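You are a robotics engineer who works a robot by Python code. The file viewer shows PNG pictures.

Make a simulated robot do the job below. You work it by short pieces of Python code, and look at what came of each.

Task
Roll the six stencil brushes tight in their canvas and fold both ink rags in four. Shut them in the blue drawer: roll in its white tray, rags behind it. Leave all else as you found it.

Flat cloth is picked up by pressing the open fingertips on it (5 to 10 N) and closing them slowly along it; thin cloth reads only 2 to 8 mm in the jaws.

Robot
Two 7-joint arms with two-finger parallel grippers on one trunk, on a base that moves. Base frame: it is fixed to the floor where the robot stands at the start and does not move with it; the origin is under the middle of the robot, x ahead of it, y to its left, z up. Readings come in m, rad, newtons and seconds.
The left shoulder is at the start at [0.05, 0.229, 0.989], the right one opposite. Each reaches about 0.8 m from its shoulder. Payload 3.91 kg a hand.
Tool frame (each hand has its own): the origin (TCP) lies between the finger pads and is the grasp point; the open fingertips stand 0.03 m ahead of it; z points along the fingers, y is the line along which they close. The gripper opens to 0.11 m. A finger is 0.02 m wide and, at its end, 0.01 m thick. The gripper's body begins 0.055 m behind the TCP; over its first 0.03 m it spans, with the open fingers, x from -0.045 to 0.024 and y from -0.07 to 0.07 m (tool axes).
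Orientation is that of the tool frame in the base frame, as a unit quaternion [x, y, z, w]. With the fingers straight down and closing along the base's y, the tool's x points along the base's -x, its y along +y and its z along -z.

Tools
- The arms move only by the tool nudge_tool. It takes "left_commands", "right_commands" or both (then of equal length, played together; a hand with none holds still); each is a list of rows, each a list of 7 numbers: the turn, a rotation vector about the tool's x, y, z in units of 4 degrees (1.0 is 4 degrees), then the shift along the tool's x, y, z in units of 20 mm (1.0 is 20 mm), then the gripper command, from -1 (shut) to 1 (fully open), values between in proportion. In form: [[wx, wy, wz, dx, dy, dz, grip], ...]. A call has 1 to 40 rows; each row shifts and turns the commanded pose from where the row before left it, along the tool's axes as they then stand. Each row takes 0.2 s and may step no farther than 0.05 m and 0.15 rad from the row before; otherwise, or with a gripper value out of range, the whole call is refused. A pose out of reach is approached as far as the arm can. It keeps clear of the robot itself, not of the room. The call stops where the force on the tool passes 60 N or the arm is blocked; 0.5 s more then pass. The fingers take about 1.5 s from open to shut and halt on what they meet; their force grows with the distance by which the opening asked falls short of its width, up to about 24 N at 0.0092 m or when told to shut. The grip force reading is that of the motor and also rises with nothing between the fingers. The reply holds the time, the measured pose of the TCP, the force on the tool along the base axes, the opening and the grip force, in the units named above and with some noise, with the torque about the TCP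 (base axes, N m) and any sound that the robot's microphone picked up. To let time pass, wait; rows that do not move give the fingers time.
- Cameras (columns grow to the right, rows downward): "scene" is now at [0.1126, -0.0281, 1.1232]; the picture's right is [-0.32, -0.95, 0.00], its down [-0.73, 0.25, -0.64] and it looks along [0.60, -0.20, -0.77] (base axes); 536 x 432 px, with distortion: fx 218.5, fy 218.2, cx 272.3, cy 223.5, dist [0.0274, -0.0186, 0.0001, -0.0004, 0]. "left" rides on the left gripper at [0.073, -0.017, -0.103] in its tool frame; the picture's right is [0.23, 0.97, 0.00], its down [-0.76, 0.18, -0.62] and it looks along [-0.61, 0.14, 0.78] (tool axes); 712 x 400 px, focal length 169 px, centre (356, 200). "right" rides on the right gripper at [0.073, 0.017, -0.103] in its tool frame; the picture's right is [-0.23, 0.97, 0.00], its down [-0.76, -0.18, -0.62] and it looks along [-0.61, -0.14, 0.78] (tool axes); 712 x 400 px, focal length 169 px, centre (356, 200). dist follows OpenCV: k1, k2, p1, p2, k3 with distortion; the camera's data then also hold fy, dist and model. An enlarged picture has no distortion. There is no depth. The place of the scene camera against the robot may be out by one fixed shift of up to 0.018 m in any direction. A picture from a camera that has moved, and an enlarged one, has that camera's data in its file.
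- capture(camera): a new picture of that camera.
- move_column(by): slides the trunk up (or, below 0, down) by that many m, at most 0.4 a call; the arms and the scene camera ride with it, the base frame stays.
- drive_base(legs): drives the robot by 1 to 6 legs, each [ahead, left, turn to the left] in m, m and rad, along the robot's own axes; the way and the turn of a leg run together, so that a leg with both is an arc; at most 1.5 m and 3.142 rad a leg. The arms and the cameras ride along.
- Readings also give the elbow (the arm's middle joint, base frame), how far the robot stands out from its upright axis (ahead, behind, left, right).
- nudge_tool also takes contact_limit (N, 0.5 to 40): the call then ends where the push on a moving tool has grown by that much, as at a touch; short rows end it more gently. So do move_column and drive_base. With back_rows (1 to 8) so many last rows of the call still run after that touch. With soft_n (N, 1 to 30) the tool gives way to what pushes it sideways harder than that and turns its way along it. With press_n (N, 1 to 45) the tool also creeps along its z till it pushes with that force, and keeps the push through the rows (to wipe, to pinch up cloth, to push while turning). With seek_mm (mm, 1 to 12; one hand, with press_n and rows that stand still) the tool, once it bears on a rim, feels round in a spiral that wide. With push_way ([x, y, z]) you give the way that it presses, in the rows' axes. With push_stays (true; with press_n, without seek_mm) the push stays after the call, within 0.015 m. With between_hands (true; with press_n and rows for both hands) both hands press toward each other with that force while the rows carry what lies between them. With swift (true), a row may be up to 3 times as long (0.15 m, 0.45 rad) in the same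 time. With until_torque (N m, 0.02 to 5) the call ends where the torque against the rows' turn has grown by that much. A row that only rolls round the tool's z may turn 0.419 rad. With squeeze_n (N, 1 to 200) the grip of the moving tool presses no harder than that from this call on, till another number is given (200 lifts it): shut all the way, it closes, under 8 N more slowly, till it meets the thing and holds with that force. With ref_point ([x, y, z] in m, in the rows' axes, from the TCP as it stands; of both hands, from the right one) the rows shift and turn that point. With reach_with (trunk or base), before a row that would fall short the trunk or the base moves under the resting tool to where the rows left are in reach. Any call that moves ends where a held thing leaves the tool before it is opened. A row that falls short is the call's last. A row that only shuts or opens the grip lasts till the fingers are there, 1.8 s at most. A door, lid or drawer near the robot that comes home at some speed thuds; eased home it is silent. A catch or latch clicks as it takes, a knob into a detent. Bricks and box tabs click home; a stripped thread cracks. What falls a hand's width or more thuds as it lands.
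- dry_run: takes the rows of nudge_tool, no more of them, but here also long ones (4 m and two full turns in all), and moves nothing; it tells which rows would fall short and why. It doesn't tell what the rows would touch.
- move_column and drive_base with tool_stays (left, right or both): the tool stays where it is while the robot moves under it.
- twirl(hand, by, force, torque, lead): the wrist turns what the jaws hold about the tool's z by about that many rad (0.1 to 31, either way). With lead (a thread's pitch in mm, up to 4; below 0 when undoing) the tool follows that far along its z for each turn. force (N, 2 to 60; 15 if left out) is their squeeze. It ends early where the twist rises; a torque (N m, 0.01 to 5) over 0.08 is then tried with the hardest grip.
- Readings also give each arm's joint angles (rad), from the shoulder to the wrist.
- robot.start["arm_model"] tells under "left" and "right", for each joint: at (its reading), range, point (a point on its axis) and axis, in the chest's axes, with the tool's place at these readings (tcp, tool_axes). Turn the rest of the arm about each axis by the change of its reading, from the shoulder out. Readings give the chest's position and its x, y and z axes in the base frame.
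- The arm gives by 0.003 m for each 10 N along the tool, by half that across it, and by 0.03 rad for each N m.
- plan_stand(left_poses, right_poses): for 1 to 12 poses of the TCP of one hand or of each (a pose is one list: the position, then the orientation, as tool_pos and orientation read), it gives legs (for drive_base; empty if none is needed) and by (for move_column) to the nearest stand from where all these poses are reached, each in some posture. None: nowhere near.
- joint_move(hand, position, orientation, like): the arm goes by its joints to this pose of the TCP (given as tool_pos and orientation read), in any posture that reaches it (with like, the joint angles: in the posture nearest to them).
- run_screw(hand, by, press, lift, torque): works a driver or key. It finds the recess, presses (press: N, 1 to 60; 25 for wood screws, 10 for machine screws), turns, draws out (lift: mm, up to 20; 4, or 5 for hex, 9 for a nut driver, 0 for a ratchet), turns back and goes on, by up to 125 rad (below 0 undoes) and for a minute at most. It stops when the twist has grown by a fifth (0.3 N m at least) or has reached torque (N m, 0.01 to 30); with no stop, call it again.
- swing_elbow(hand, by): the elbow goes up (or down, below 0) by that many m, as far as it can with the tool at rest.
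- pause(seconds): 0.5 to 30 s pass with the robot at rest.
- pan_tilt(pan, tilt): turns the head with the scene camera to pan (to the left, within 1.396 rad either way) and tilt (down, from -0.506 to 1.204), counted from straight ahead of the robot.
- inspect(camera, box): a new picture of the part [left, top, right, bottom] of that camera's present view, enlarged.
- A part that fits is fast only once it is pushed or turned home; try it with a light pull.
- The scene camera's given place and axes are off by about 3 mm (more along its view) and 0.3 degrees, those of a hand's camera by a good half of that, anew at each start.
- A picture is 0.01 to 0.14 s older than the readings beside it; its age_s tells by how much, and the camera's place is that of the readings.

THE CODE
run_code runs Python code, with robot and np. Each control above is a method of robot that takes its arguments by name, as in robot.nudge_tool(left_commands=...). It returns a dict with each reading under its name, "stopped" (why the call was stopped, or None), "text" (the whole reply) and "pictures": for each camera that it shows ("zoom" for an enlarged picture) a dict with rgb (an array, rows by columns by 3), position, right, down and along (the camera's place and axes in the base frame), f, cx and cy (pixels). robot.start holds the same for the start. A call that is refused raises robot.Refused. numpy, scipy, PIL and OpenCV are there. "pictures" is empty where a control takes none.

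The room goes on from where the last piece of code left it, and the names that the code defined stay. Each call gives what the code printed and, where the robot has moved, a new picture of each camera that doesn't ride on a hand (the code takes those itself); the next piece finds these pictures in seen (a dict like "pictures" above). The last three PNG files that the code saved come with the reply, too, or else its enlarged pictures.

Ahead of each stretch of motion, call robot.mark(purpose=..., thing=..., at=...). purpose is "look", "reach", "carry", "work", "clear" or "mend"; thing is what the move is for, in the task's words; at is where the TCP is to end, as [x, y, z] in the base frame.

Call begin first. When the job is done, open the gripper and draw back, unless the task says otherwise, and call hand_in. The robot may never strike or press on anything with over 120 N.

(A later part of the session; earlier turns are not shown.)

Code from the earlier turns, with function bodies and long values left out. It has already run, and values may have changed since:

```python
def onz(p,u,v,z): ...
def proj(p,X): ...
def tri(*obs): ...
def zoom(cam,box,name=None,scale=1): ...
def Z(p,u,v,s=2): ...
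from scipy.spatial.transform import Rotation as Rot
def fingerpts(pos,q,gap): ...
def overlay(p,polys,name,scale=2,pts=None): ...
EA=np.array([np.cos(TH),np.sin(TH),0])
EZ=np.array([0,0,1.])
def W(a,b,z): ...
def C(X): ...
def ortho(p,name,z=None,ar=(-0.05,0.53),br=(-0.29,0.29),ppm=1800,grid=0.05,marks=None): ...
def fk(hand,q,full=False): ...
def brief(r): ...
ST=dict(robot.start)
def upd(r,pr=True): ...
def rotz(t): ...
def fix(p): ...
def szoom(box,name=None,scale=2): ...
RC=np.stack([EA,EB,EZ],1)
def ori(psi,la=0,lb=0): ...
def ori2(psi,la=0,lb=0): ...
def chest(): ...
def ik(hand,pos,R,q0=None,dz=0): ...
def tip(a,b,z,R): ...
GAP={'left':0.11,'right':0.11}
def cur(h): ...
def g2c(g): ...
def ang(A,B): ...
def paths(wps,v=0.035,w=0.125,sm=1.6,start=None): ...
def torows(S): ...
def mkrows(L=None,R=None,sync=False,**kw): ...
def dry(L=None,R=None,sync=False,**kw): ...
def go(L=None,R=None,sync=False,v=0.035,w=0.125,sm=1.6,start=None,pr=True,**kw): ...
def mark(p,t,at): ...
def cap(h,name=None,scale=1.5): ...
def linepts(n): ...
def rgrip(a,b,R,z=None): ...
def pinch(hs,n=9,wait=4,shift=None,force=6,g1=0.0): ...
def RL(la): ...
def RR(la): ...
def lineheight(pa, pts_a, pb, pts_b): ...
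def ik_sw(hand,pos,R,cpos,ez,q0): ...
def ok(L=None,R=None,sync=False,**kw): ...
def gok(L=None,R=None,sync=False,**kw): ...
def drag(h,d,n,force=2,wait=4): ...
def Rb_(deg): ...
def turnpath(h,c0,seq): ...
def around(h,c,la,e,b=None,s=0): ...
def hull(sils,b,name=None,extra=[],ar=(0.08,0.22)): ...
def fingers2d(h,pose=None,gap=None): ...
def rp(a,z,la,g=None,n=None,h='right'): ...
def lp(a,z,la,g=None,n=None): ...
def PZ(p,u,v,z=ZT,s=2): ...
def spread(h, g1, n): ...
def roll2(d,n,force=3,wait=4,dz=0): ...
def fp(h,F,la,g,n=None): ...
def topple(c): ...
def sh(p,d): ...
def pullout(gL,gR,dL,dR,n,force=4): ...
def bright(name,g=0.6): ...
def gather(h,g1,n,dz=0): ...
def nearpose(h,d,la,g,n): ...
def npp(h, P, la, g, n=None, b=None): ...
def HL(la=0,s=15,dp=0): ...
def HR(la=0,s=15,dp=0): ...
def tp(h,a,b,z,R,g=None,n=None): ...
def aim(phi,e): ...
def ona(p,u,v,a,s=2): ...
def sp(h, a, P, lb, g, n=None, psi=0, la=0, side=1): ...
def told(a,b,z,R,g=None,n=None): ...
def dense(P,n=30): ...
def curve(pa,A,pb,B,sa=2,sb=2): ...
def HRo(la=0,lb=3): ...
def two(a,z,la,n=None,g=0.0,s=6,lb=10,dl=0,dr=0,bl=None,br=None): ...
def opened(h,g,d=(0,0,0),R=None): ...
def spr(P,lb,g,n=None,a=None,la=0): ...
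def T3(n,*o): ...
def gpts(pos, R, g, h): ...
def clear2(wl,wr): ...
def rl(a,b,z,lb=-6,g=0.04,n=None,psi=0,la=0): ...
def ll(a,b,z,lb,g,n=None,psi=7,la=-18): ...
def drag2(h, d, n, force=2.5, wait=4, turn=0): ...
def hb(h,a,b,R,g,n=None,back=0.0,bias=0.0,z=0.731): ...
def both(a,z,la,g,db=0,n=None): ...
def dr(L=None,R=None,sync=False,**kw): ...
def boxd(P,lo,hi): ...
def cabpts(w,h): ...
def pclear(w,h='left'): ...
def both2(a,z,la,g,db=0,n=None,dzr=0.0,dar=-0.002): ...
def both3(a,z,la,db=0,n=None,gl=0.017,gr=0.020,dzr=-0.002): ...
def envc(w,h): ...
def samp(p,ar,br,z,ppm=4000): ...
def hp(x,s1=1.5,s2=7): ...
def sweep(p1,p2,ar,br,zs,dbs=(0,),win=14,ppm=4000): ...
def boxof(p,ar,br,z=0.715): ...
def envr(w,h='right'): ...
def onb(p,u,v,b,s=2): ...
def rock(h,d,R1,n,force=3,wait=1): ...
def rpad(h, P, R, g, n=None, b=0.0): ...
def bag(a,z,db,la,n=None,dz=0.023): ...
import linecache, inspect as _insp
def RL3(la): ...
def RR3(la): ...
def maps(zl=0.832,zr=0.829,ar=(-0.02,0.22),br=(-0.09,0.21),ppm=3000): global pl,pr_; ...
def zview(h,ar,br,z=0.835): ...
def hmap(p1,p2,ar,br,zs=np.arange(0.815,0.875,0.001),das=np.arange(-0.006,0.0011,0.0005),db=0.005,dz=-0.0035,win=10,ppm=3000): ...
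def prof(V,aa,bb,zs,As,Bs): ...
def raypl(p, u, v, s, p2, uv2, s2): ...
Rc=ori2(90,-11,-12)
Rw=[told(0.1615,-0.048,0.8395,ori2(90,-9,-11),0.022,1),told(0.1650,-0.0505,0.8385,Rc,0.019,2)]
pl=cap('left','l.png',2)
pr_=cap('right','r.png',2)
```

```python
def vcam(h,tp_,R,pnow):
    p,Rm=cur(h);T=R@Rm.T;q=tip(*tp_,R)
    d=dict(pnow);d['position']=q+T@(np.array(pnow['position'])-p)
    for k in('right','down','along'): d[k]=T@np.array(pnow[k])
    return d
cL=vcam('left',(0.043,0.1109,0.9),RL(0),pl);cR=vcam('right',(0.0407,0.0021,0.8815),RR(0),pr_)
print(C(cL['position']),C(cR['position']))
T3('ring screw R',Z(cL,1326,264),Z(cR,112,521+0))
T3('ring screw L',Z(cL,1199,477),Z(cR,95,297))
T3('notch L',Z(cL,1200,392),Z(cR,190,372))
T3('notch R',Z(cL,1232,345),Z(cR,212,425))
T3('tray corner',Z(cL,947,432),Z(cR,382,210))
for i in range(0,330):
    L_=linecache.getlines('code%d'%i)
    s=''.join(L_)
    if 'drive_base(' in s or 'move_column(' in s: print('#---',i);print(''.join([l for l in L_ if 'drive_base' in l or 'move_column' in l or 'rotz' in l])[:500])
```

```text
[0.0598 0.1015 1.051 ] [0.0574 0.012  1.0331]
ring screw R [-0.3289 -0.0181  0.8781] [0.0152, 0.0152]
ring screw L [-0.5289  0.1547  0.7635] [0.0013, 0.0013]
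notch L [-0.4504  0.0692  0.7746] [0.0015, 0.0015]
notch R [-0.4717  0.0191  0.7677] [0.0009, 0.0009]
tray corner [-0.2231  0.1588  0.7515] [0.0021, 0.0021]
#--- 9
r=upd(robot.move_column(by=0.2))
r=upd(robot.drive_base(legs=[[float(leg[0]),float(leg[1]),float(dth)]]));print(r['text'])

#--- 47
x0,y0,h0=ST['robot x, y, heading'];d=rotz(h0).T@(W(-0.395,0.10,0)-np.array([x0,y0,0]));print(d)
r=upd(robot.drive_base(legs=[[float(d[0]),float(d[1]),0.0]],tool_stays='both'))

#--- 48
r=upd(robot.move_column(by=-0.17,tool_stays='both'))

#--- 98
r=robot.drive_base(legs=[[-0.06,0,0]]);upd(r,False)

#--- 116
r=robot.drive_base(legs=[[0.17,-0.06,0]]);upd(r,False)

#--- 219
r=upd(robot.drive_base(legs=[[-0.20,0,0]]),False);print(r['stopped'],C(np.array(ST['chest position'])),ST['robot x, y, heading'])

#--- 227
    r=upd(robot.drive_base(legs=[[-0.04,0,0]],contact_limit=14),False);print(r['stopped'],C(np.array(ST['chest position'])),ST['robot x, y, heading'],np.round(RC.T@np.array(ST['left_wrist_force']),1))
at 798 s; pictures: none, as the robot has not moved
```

```python
def RRr(la,lean,rho):
    c=[ori2(90,la,-lean)@Rot.from_euler('z',s*rho,degrees=True).as_matrix() for s in(1,-1)]
    return min(c,key=lambda R:(R[:,1]*np.sign(R[:,1]@EA))@EZ) if rho else c[0]
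def nearc(R,g,x=0.005): return R@np.array([x,-np.sign(R[:,1]@EA)*(g/2+0.004),0.03])
def farc(R,g,x=0.0): return R@np.array([x,np.sign(R[:,1]@EA)*(g/2),0.03])
p,Rm=cur('right');N0=p+nearc(Rm,0.0183);print('near contact',C(N0),'far edge',C(p+farc(Rm,0.0183)))
R1=RRr(-11,30,25)
w1=(N0-nearc(Rm,0.028),Rm,0.028,2);w2=(N0+EZ*0.0003-nearc(R1,0.028),R1,0.028,5)
print([C(w2[0]+farc(R1,0.028,x)).round(4) for x in(-0.01,0,0.01)],[C(w2[0]+nearc(R1,0.028,x)).round(4) for x in(-0.01,0,0.01)],np.vstack(cabpts(w2[:3],'right'))[:,2].min())
print(dr(R=[w1,w2]))
mark('reach','canvas: corner of the outer flap',w2[0])
gok(R=[w1,w2],sm=1)
zr=zoom('right',[300,110,420,220],'r.png',1.5);z=szoom([290,105,330,143],'s.png')
```

```text
near contact [ 0.1527 -0.0444  0.8358] far edge [ 0.1748 -0.0492  0.8389]
[array([ 0.1775, -0.0679,  0.8271]), array([ 0.1808, -0.06  ,  0.8323]), array([ 0.1841, -0.0522,  0.8376])] [array([ 0.1478, -0.0562,  0.8282]), array([ 0.1511, -0.0483,  0.8334]), array([ 0.1544, -0.0405,  0.8387])] 0.8265618639018047
(9, 'OK')
rows 8 t=799.7 stop None
  r tip [ 0.1679 -0.0566  0.8323] err [-0.1 -1.7 -0.5] 0.3deg F [-1.  -0.4  1.8] gap 0.0292 gf 0.1 q [ 1.53  0.22 -1.38  0.53 -1.29  1.31 -0.93]
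   ["right joints allow a turn about the tool's z of: [4.014, -2.094]"]
at 800 s; pictures: scene, r.png, s.png
```

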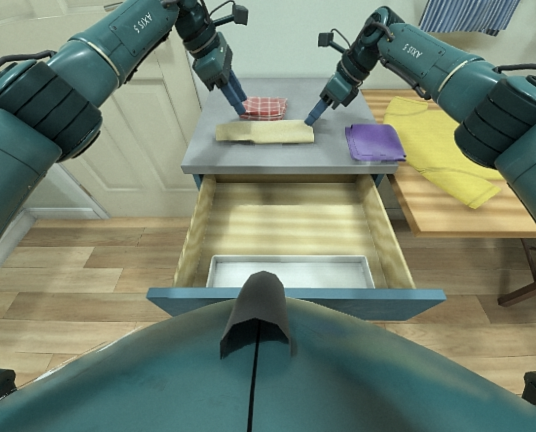

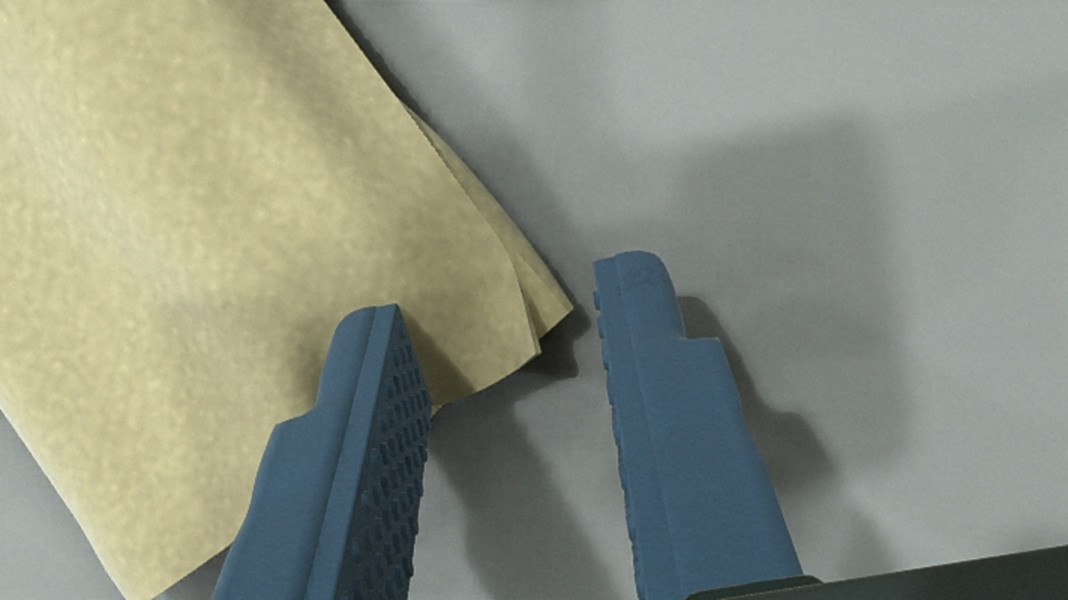

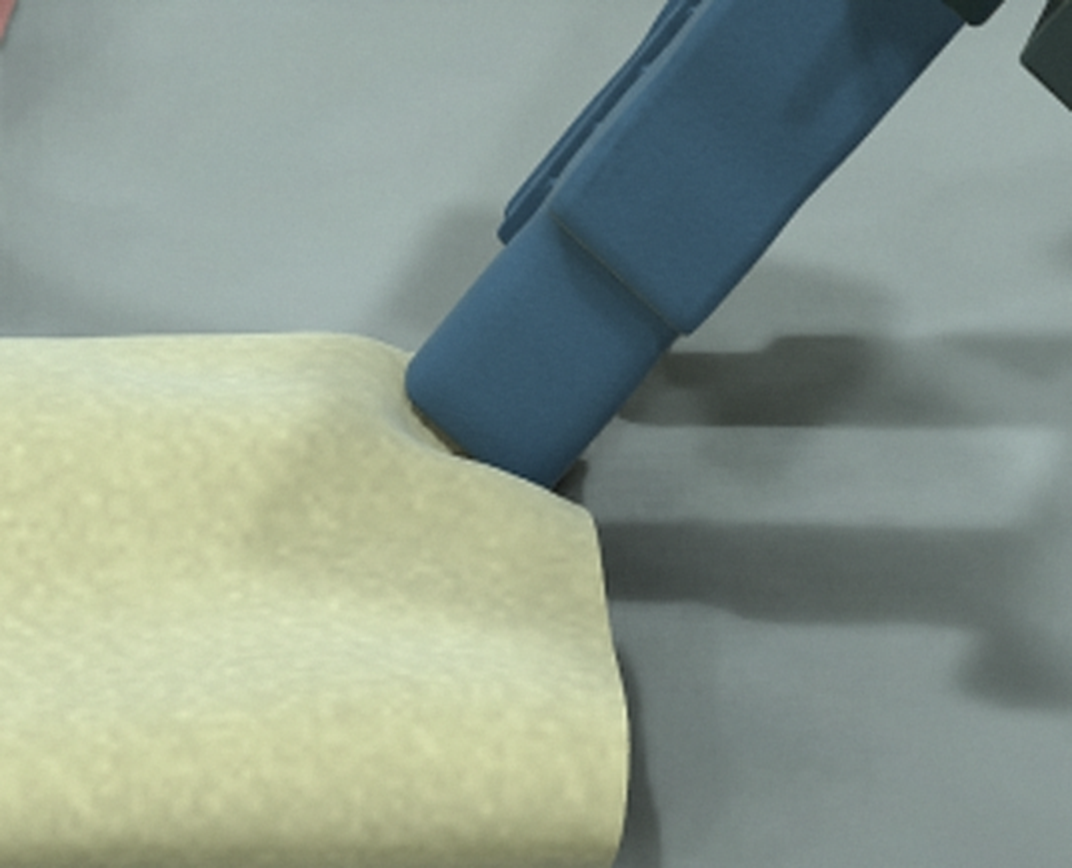

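```python
p,Rm=cur('right');N0=p+nearc(Rm,0.0292)
R1=RRr(-11,30,30)
def nw(R,g,n,d=(0,0,0)): return (N0+RC@np.array(d,float)-nearc(R,g),R,g,n)
mark('work','canvas: pinch the corner of the outer flap',nw(R1,0,1)[0])
gok(R=[nw(R1,0.026,2,(0,0,-0.002)),nw(R1,0.013,4,(0,0,-0.002))],sm=0)
zr=zoom('right',[320,130,400,205],'r.png',1.5);bright('r.png',0.7)
```

```text
rows 6 t=801.2 stop None
  r tip [ 0.1601 -0.0536  0.83  ] err [ 0.6  0.5 -0.1] 0.2deg F [-0.8 -1.2  3.1] gap 0.0132 gf 0.0 q [ 1.52  0.26 -1.39  0.62 -1.29  1.3  -0.79]
   ["right joints allow a turn about the tool's z of: [3.84, -2.094]"]
at 801 s; pictures: scene, r.png
```

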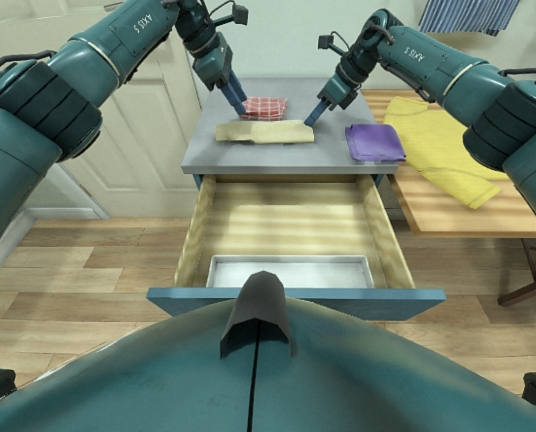

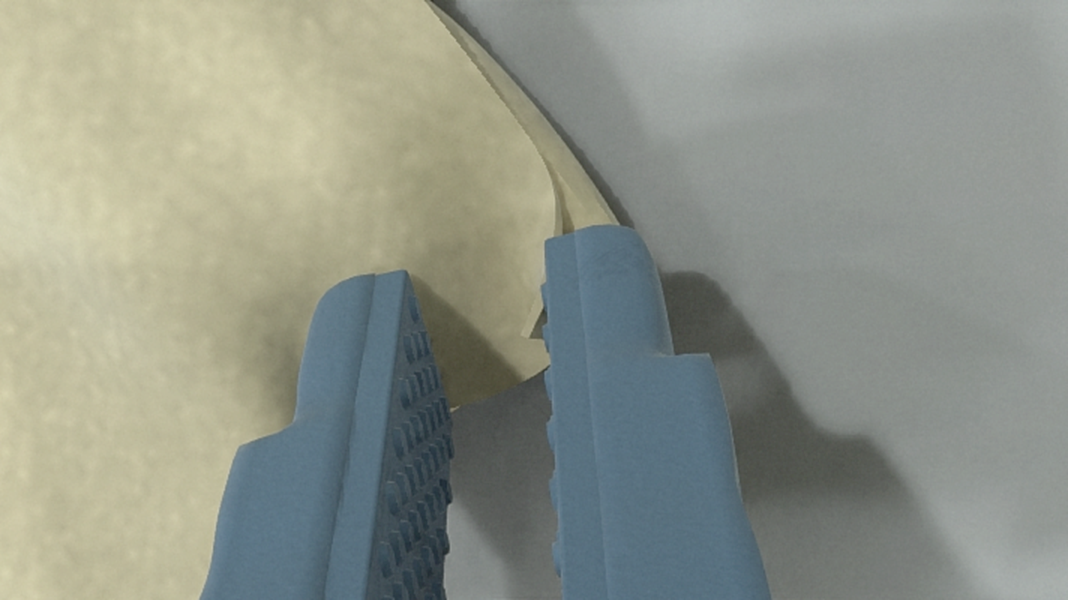

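```python
gok(R=[nw(R1,0.0,4,(0,0,-0.002)),nw(R1,0.0,2,(0,0,-0.002))],sm=0,squeeze_n=15)
zr=zoom('right',[320,130,400,205],'r0.png',1.5);bright('r0.png',0.7)
R2=RRr(-14,28,15)
mark('work','canvas: lift the outer flap',tip(0.135,-0.048,0.868,R2))
gok(R=[told(0.149,-0.050,0.845,RRr(-12,29,25),0.0,2),told(0.135,-0.048,0.868,R2,0.0,3)],sm=1)
z=szoom([205,85,345,175],'s.png');pl=cap('left','l.png',2)
```

```text
rows 6 t=802.5 stop None
  r tip [ 0.1538 -0.0511  0.8295] err [ 0.1  0.3 -1.2] 0.1deg F [-1.  -0.5  0.9] gap 0.0000 gf 11.9 q [ 1.52  0.3  -1.4   0.7  -1.3   1.28 -0.74]
   ["right joints allow a turn about the tool's z of: [3.84, -2.269]"]
rows 6 t=804.0 stop None
  r tip [ 0.1347 -0.048   0.8684] err [-0.4  0.   0.4] 0.3deg F [-1.1 -0.4  0.3] gap 0.0000 gf 12.0 q [ 1.58  0.4  -1.4   0.97 -1.36  1.26 -0.83]
   ["right joints allow a turn about the tool's z of: [3.84, -2.094]"]
at 804 s; pictures: scene, r0.png, s.png, l.png
```

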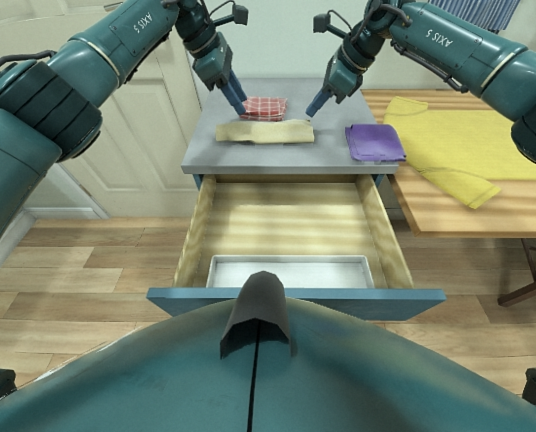

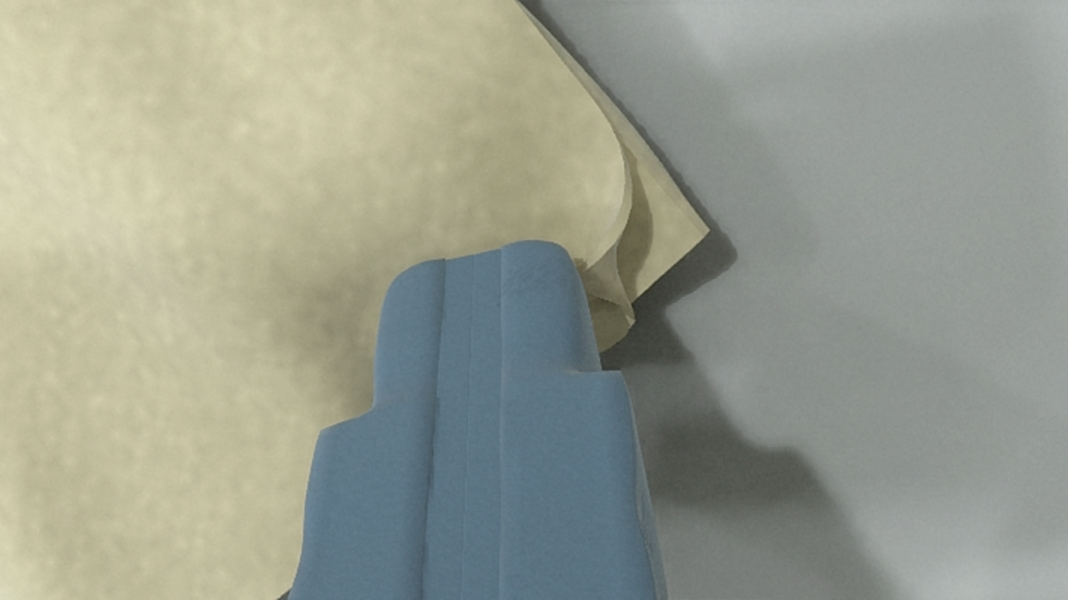

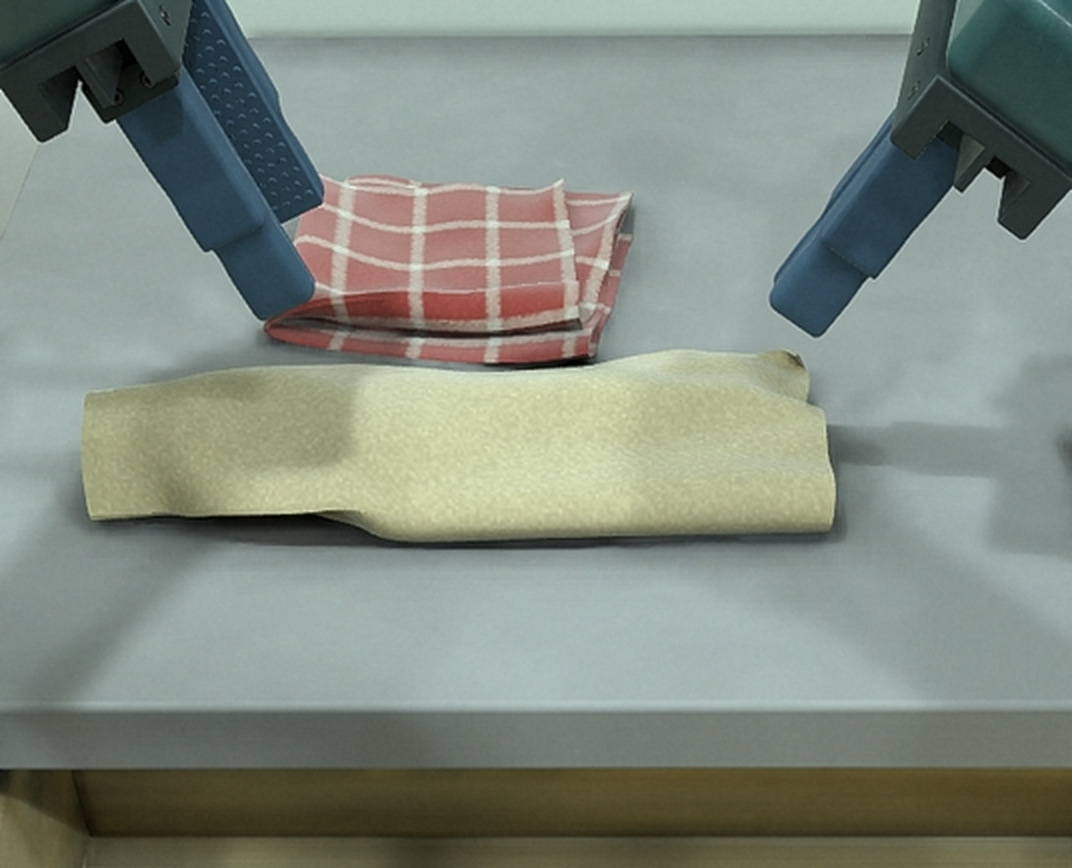

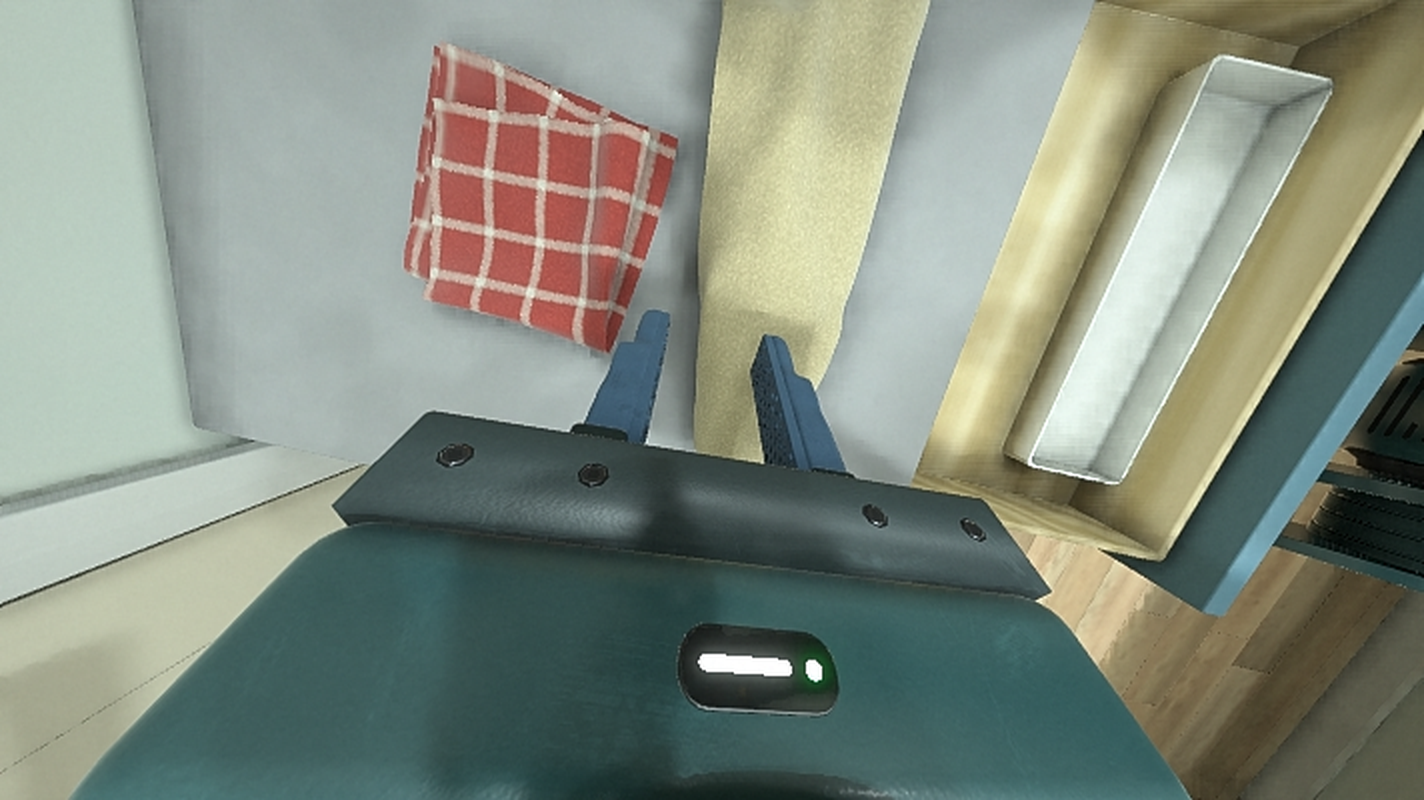

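```python
zr=zoom('right',[300,90,440,215],'r.png',1.5);z=szoom([280,105,325,143],'s.png');print(C(zr['position']))
```

```text
[ 0.1322 -0.052   1.0212]
at 804 s; pictures: r.png, s.png
```

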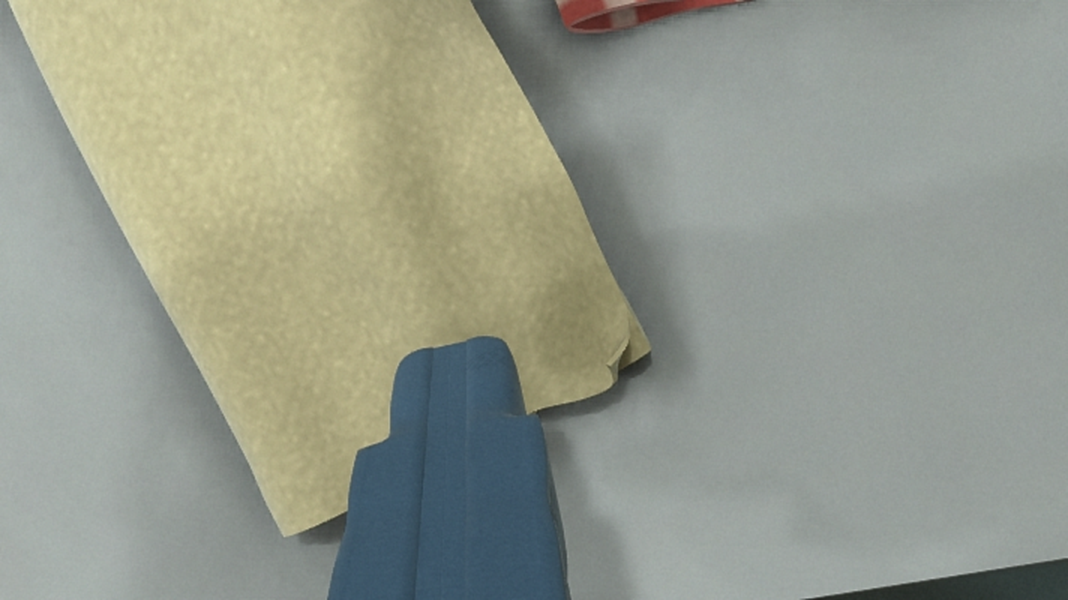

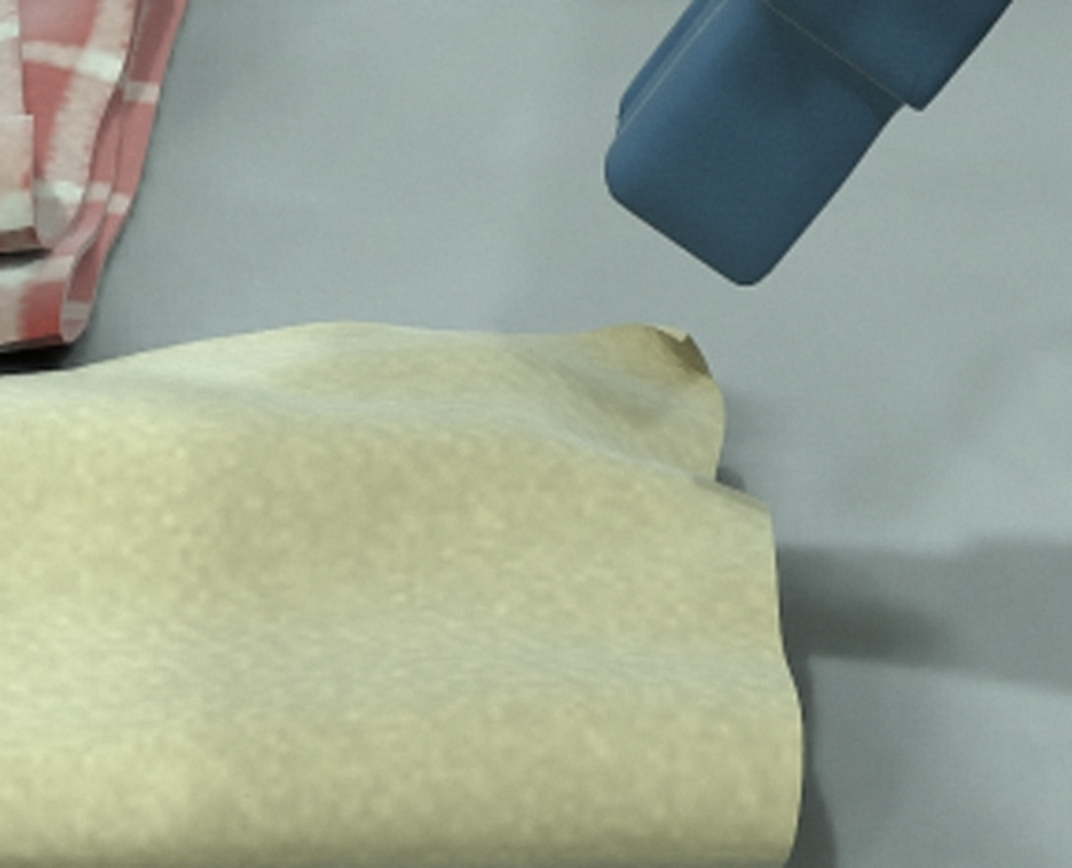

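```python
BL,BRr=0.066,-0.014
Lw=[tp('left',0.149,0.085,0.874,ori2(-90,-7,28),0.01,3),tp('left',0.146,BL,0.856,RL3(-6),0.0,3)]
Rw=[told(0.146,-0.028,0.865,RRr(-9,30,6),0.0,3),told(0.150,BRr,0.8475,RR3(-6),0.0,3)]
print(dr(Lw,Rw,True),clear2(Lw[-1],Rw[-1]))
mark('reach','canvas: rear shoulder of the slack roll',tip(0.148,0.026,0.845,RR3(-6)))
gok(L=Lw,R=Rw,sync=True)
def stroke(dL,dR,laL,laR,n,force=2.5,wait=4):
    kw={};pw=[]
    for h,d,la,f in(('left',dL,laL,RL3),('right',dR,laR,RR3)):
        p,Rm=cur(h);g=g2c(GAP[h]);rows=[[0,0,0,0,0,0,g]]*wait
        t0=p+0.03*Rm[:,2];pp,Rp_=p,Rm;rv=Rot.from_matrix(f(la)@Rm.T).as_rotvec()
        for i in range(1,n+1):
            s=i/n;R=Rot.from_rotvec(rv*s).as_matrix()@Rm;q=t0+EA*d*s-0.03*R[:,2]
            rows.append([float(x) for x in Rot.from_matrix(Rp_.T@R).as_rotvec()/np.radians(4)]+[float(x) for x in Rp_.T@(q-pp)/0.02]+[g]);pp,Rp_=q,R
        kw[h+'_commands']=rows;pw.append(Rm.T@-EZ)
    r=upd(robot.nudge_tool(press_n=force,push_way=[float(x) for x in np.mean(pw,0)],**kw),False)
    print(r['stopped'],r['time_s'],[l for l in r['text'].split('\n') if 'heard' in l])
    for h in('left','right'):
        p,R=cur(h);print(h,C(p+R[:,2]*0.03).round(4),(RC.T@np.array(ST[h+'_wrist_force'])).round(1))
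mark('work','canvas: roll it toward me',tip(0.11,0.026,0.845,RR3(2)))
stroke(-0.04,-0.04,3,3,7,2.2,4)
z=szoom([205,85,345,175],'s.png');maps()
```

```text
(8, 'OK') (0.032, 0.032, 0.063)
rows 8 t=806.1 stop None
  l tip [0.146  0.066  0.8558] err [-0.1  0.  -0.2] 0.1deg F [ 0.4 -0.6  0.1] gap 0.0000 gf 18.6 q [ 1.52  0.04 -1.1   0.46 -1.56  1.44 -1.23]
  r tip [ 0.15   -0.0131  0.8471] err [ 0.2  1.  -0.3] 0.3deg F [-1.2 -0.3  0.3] gap 0.0000 gf 11.7 q [ 1.57  0.11 -1.37  0.46 -1.29  1.4  -1.28]
   ["left joints allow a turn about the tool's z of: [1.745, -4.189]", "right joints allow a turn about the tool's z of: [4.189, -1.745]"]
None 808.8 []
left [0.1069 0.0659 0.8482] [ 0.3 -0.5  0.6]
right [ 0.1099 -0.0136  0.8405] [-0.9 -0.5  1. ]
cams [0.1311 0.07   0.9984] [ 0.1349 -0.0177  0.9916]
at 809 s; pictures: scene, s.png, b.png, c.png
```

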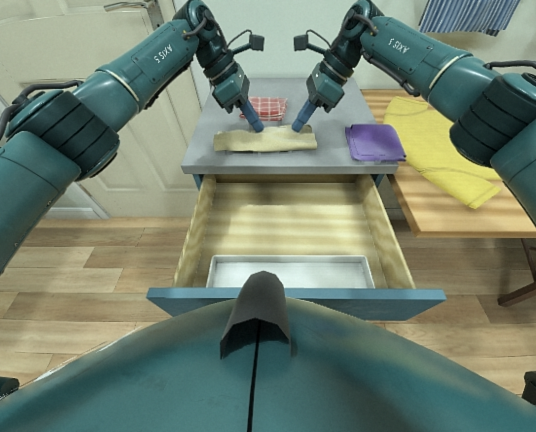

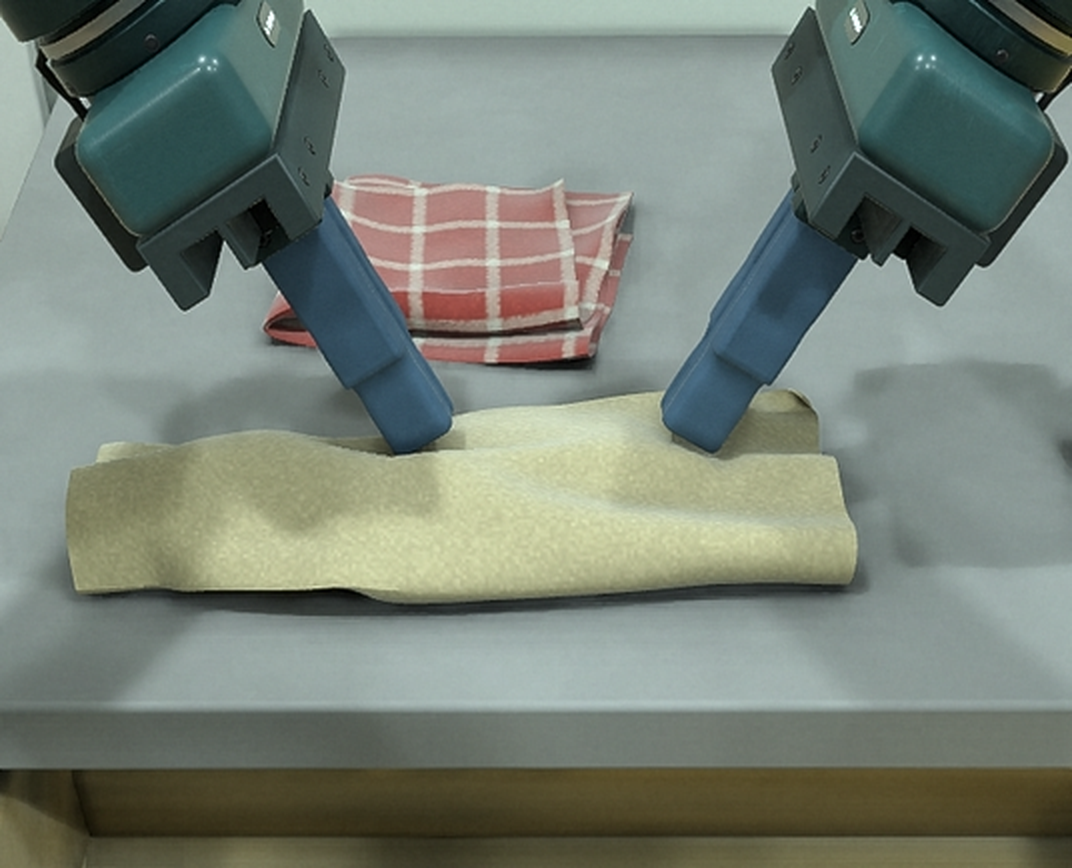

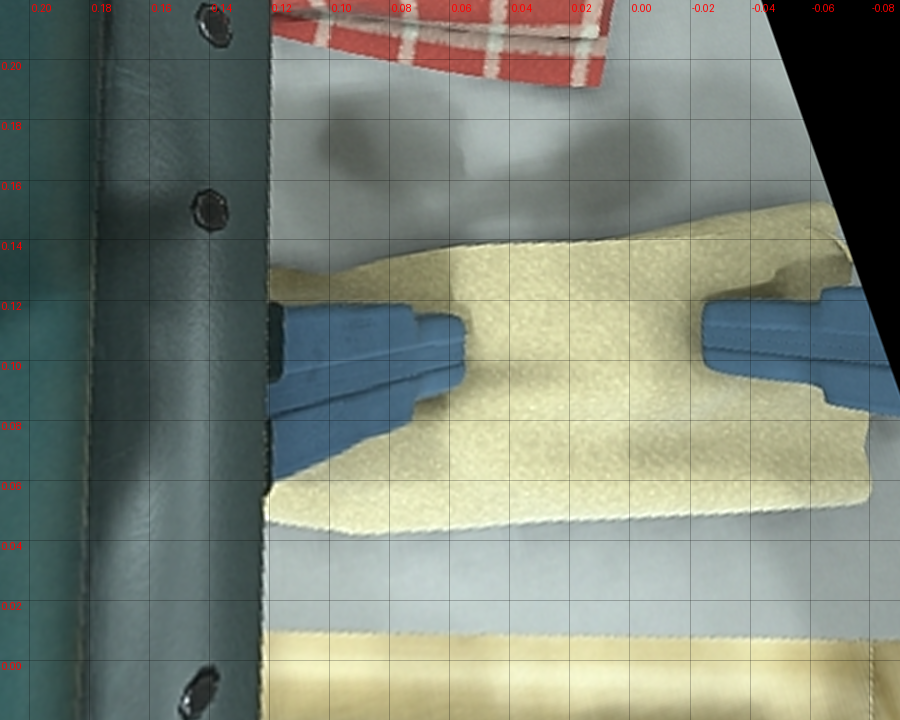

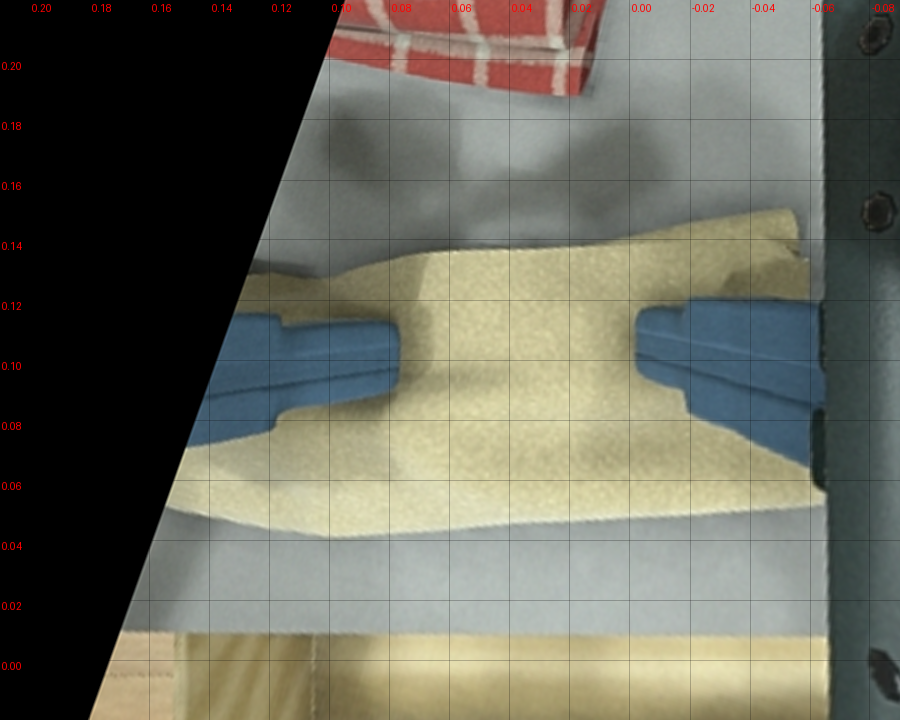

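```python
mark('reach','canvas: rear edge of the slack roll',tip(0.125,0.066,0.87,RR(2)))
Lw=[tp('left',0.108,0.070,0.870,RL3(2),0.004,2),tp('left',0.110,0.135,0.882,RL(2),0.045,4)]
Rw=[tp('right',0.114,-0.014,0.862,RR3(2),0.004,2),tp('right',0.128,-0.004,0.868,RR(1),0.036,4)]
print(dr(Lw,Rw,True));gok(L=Lw,R=Rw,sync=True)
z=szoom([205,85,345,175],'s.png');zl=zoom('left',[280,60,430,230],'l.png',1.5);zr=zoom('right',[280,60,430,230],'r.png',1.5)
```

```text
(8, 'OK')
rows 8 t=810.9 stop None
  l tip [0.1104 0.1355 0.882 ] err [0.5 0.4 0. ] 0.4deg F [ 0.3 -0.1  0.3] gap 0.0445 gf 0.0 q [ 1.56  0.2  -1.12  0.62 -1.53  1.68 -1.13]
  r tip [ 0.1258 -0.004   0.8644] err [ 0.9  0.1 -0.1] 0.3deg F [-1.2 -0.4  0.3] gap 0.0344 gf 0.1 q [ 1.63  0.02 -1.4   0.35 -1.3   1.55 -1.21]
   ["left joints allow a turn about the tool's z of: [1.745, -4.014]", "right joints allow a turn about the tool's z of: [4.189, -1.745]"]
at 811 s; pictures: scene, s.png, l.png, r.png
```

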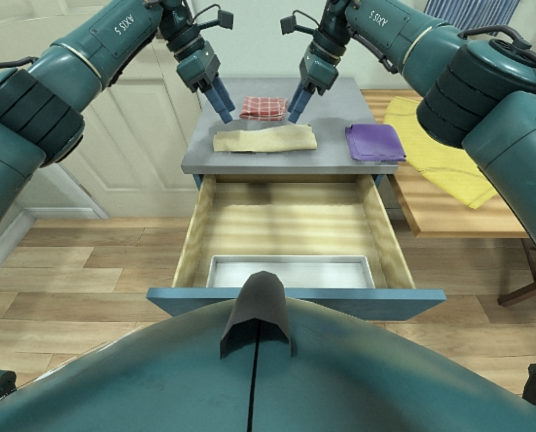

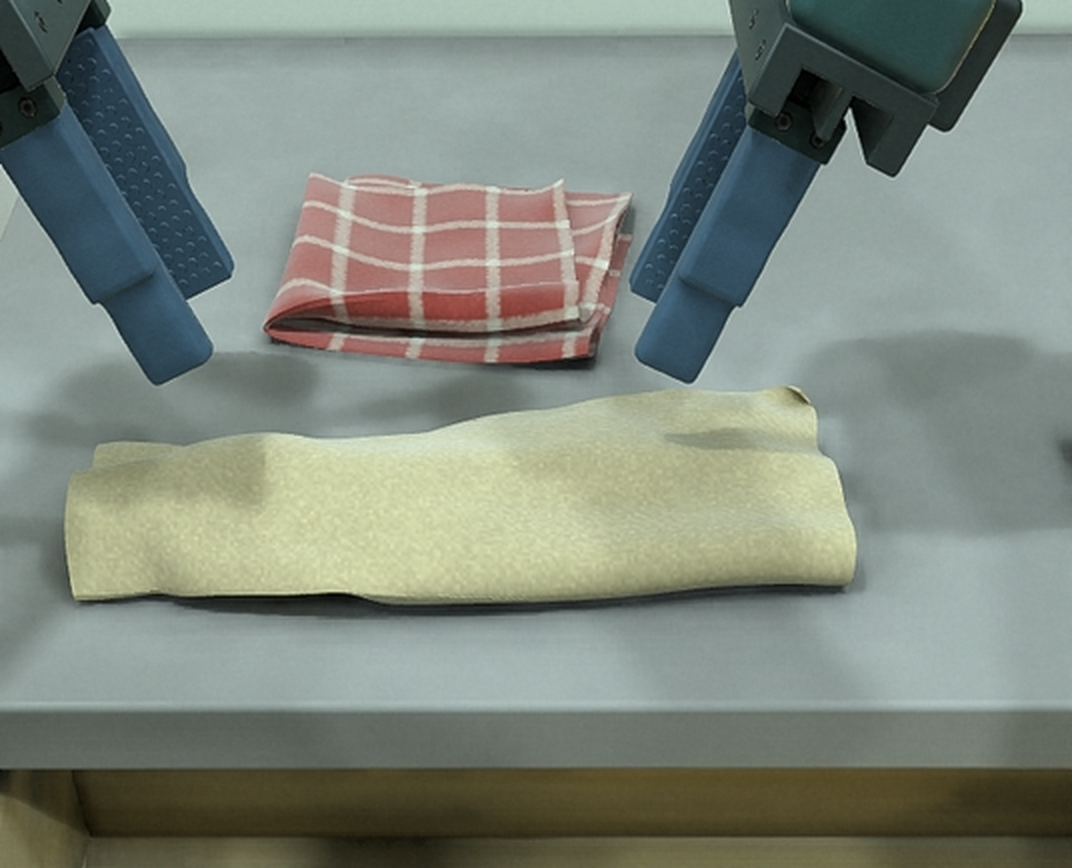

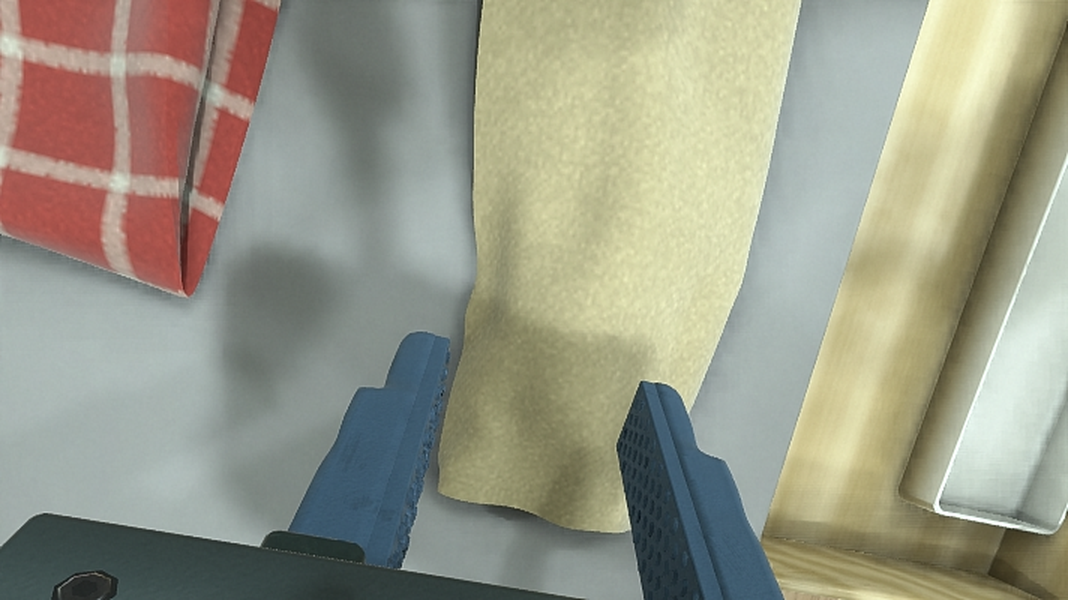

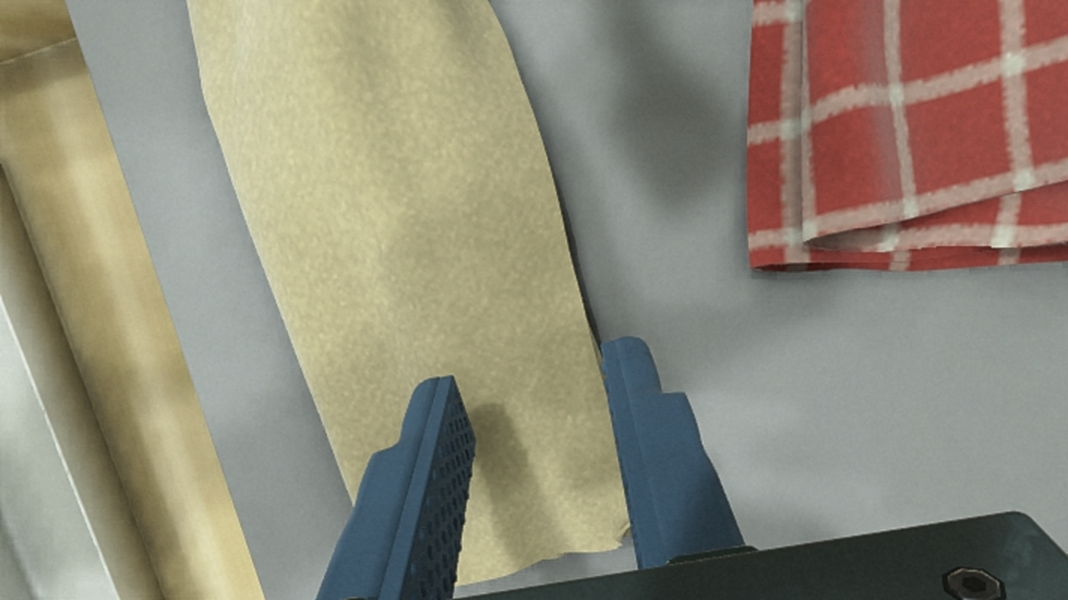

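```python
AR,BR_=(0.03,0.16),(0.0,0.13)
p1=zview('left',AR,BR_);p2=zview('right',AR,BR_)
sc,da,V,aa,bb,zs=hmap(p1,p2,AR,BR_,db=0.0075,win=9);print(sc,da)
prof(V,aa,bb,zs,np.arange(0.152,0.034,-0.006),np.arange(0.11,0.0,-0.015))
maps(0.836,0.833,ar=(0.02,0.18),ppm=3400)
print(raypl(z,690,388,2,zr,(610,410),1.5));print(raypl(z,600,398,2,zr,(588,322),1.5))
T3('left rear corner',Z(z,95,445),Z(zl,440,492,1.5))
```

```text
0.79969865 -0.0004999999999999952
a\b       0.110     0.095     0.080     0.065     0.050     0.035     0.020     0.005
0.152  0.822(8)  0.819(9)  0.824(8)  0.822(9)  0.825(9)  0.845(8)  0.843(8)  0.836(6) 
0.146  0.822(8)  0.821(8)  0.824(9)  0.819(9)  0.851(8)  0.851(9)  0.853(8)  0.837(5) 
0.140  0.823(7)  0.821(9)  0.815(8)  0.815(9)  0.863(9)  0.852(9)  0.857(9)  0.841(4) 
0.134  0.828(8)  0.821(9)  0.815(8)  0.815(8)  0.864(8)  0.853(9)  0.856(9)  0.841(5) 
0.128  0.829(8)  0.820(9)  0.815(7)  0.819(6)  0.867(4)  0.845(5)  0.846(5)  0.846(5) 
0.122  0.831(6)  0.869(7)  0.840(6)  0.842(4)  0.844(4)  0.846(6)  0.848(6)  0.848(6) 
0.116  0.838(6)  0.843(7)  0.844(6)  0.844(4)  0.846(7)  0.847(7)  0.849(7)  0.850(8) 
0.110  0.847(6)  0.845(6)  0.845(8)  0.846(6)  0.847(8)  0.849(7)  0.850(8)  0.851(8) 
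0.104  0.851(5)  0.847(3)  0.847(7)  0.848(6)  0.849(7)  0.850(8)  0.851(9)  0.852(8) 
0.098  0.853(8)  0.851(6)  0.850(7)  0.851(7)  0.851(7)  0.851(8)  0.851(8)  0.851(6) 
0.092  0.852(7)  0.853(8)  0.853(8)  0.853(7)  0.852(8)  0.850(7)  0.850(6)  0.858(2) 
0.086  0.851(6)  0.853(8)  0.853(8)  0.853(8)  0.851(7)  0.848(6)  0.847(6)  0.845(4) 
0.080  0.849(5)  0.852(5)  0.852(6)  0.852(6)  0.849(6)  0.846(7)  0.844(7)  0.844(6) 
0.074  0.846(6)  0.849(4)  0.850(4)  0.849(6)  0.847(6)  0.845(7)  0.844(7)  0.843(7) 
0.068  0.842(5)  0.846(4)  0.847(5)  0.847(6)  0.846(6)  0.844(7)  0.843(7)  0.843(7) 
0.062  0.840(7)  0.842(3)  0.846(3)  0.845(4)  0.844(5)  0.844(6)  0.843(6)  0.843(5) 
0.056  0.838(5)  0.839(4)  0.842(4)  0.842(6)  0.842(6)  0.842(5)  0.837(5)  0.836(6) 
0.050  0.833(9)  0.834(8)  0.834(7)  0.835(8)  0.835(7)  0.830(8)  0.829(8)  0.828(8) 
0.044  0.832(9)  0.834(9)  0.830(9)  0.830(9)  0.825(9)  0.824(9)  0.823(9)  0.822(9) 
0.038  0.832(8)  0.834(9)  0.828(9)  0.829(9)  0.824(9)  0.824(9)  0.822(9)  0.821(9) 
cams [0.1324 0.1256 1.0323] [0.1458 0.0067 1.0153]
(np.float64(0.838), array([ 0.1429, -0.0216,  0.838 ]), array([ 0.1422, -0.0136,  0.8345]))
(np.float64(0.836), array([0.1401, 0.0089, 0.836 ]), array([0.1405, 0.0128, 0.8325]))
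left rear corner [0.129  0.1791 0.827 ] [0.0005, 0.0005]
at 811 s; pictures: b.png, c.png
```

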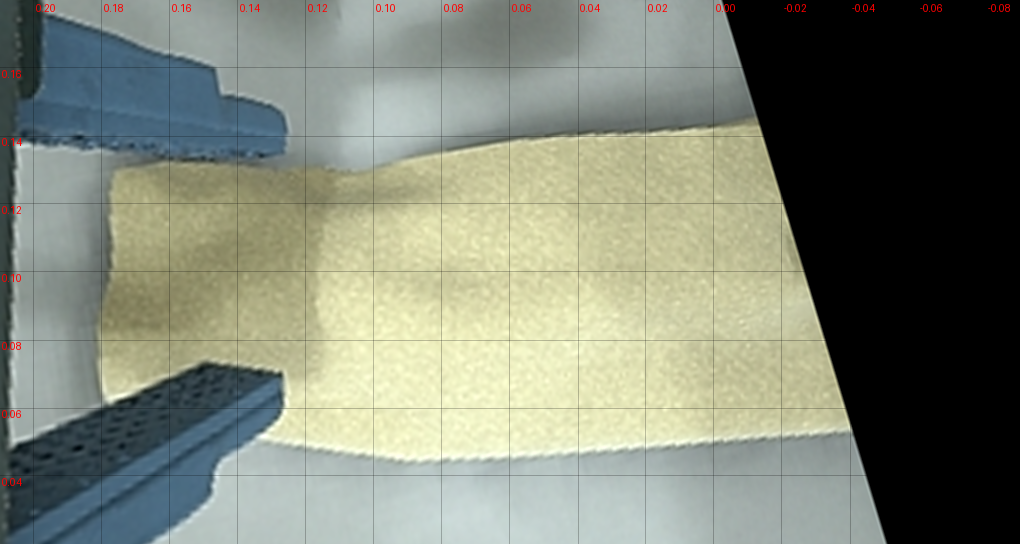

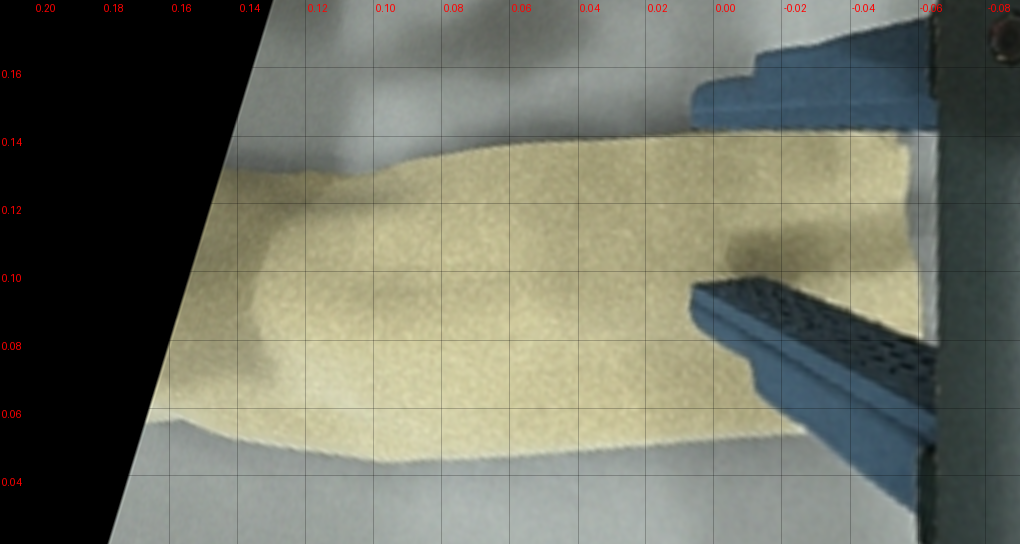

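```python
Rl=ori2(-90,3,12)
Lw=[tp('left',0.119,0.158,0.862,ori2(-90,3,16),0.034,3),tp('left',0.1205,0.162,0.845,Rl,0.033,2),tp('left',0.1205,0.162,0.832,Rl,0.033,3)]
print(dr(L=Lw))
mark('reach','canvas: margin of the outer flap',tip(0.1205,0.162,0.827,Rl))
gok(L=Lw)
zl=zoom('left',[290,100,420,215],'l0.png',1.5)
drag('left',[0,0,0],1,4,3)
zl=zoom('left',[290,100,420,215],'l.png',1.5);z=szoom([205,112,250,155],'s.png')
```

```text
(10, 'OK')
rows 10 t=813.2 stop None
  l tip [0.1203 0.162  0.8321] err [-0.3  0.   0.1] 0.2deg F [ 0.3 -0.3  0.5] gap 0.0342 gf 0.0 q [ 1.57  0.09 -1.25  0.42 -1.65  1.68 -1.24]
   ["left joints allow a turn about the tool's z of: [1.745, -4.189]"]
None tip [0.1205 0.1623 0.8265] F [ 0.2 -0.5  0.6]
at 815 s; pictures: scene, l0.png, l.png, s.png
```

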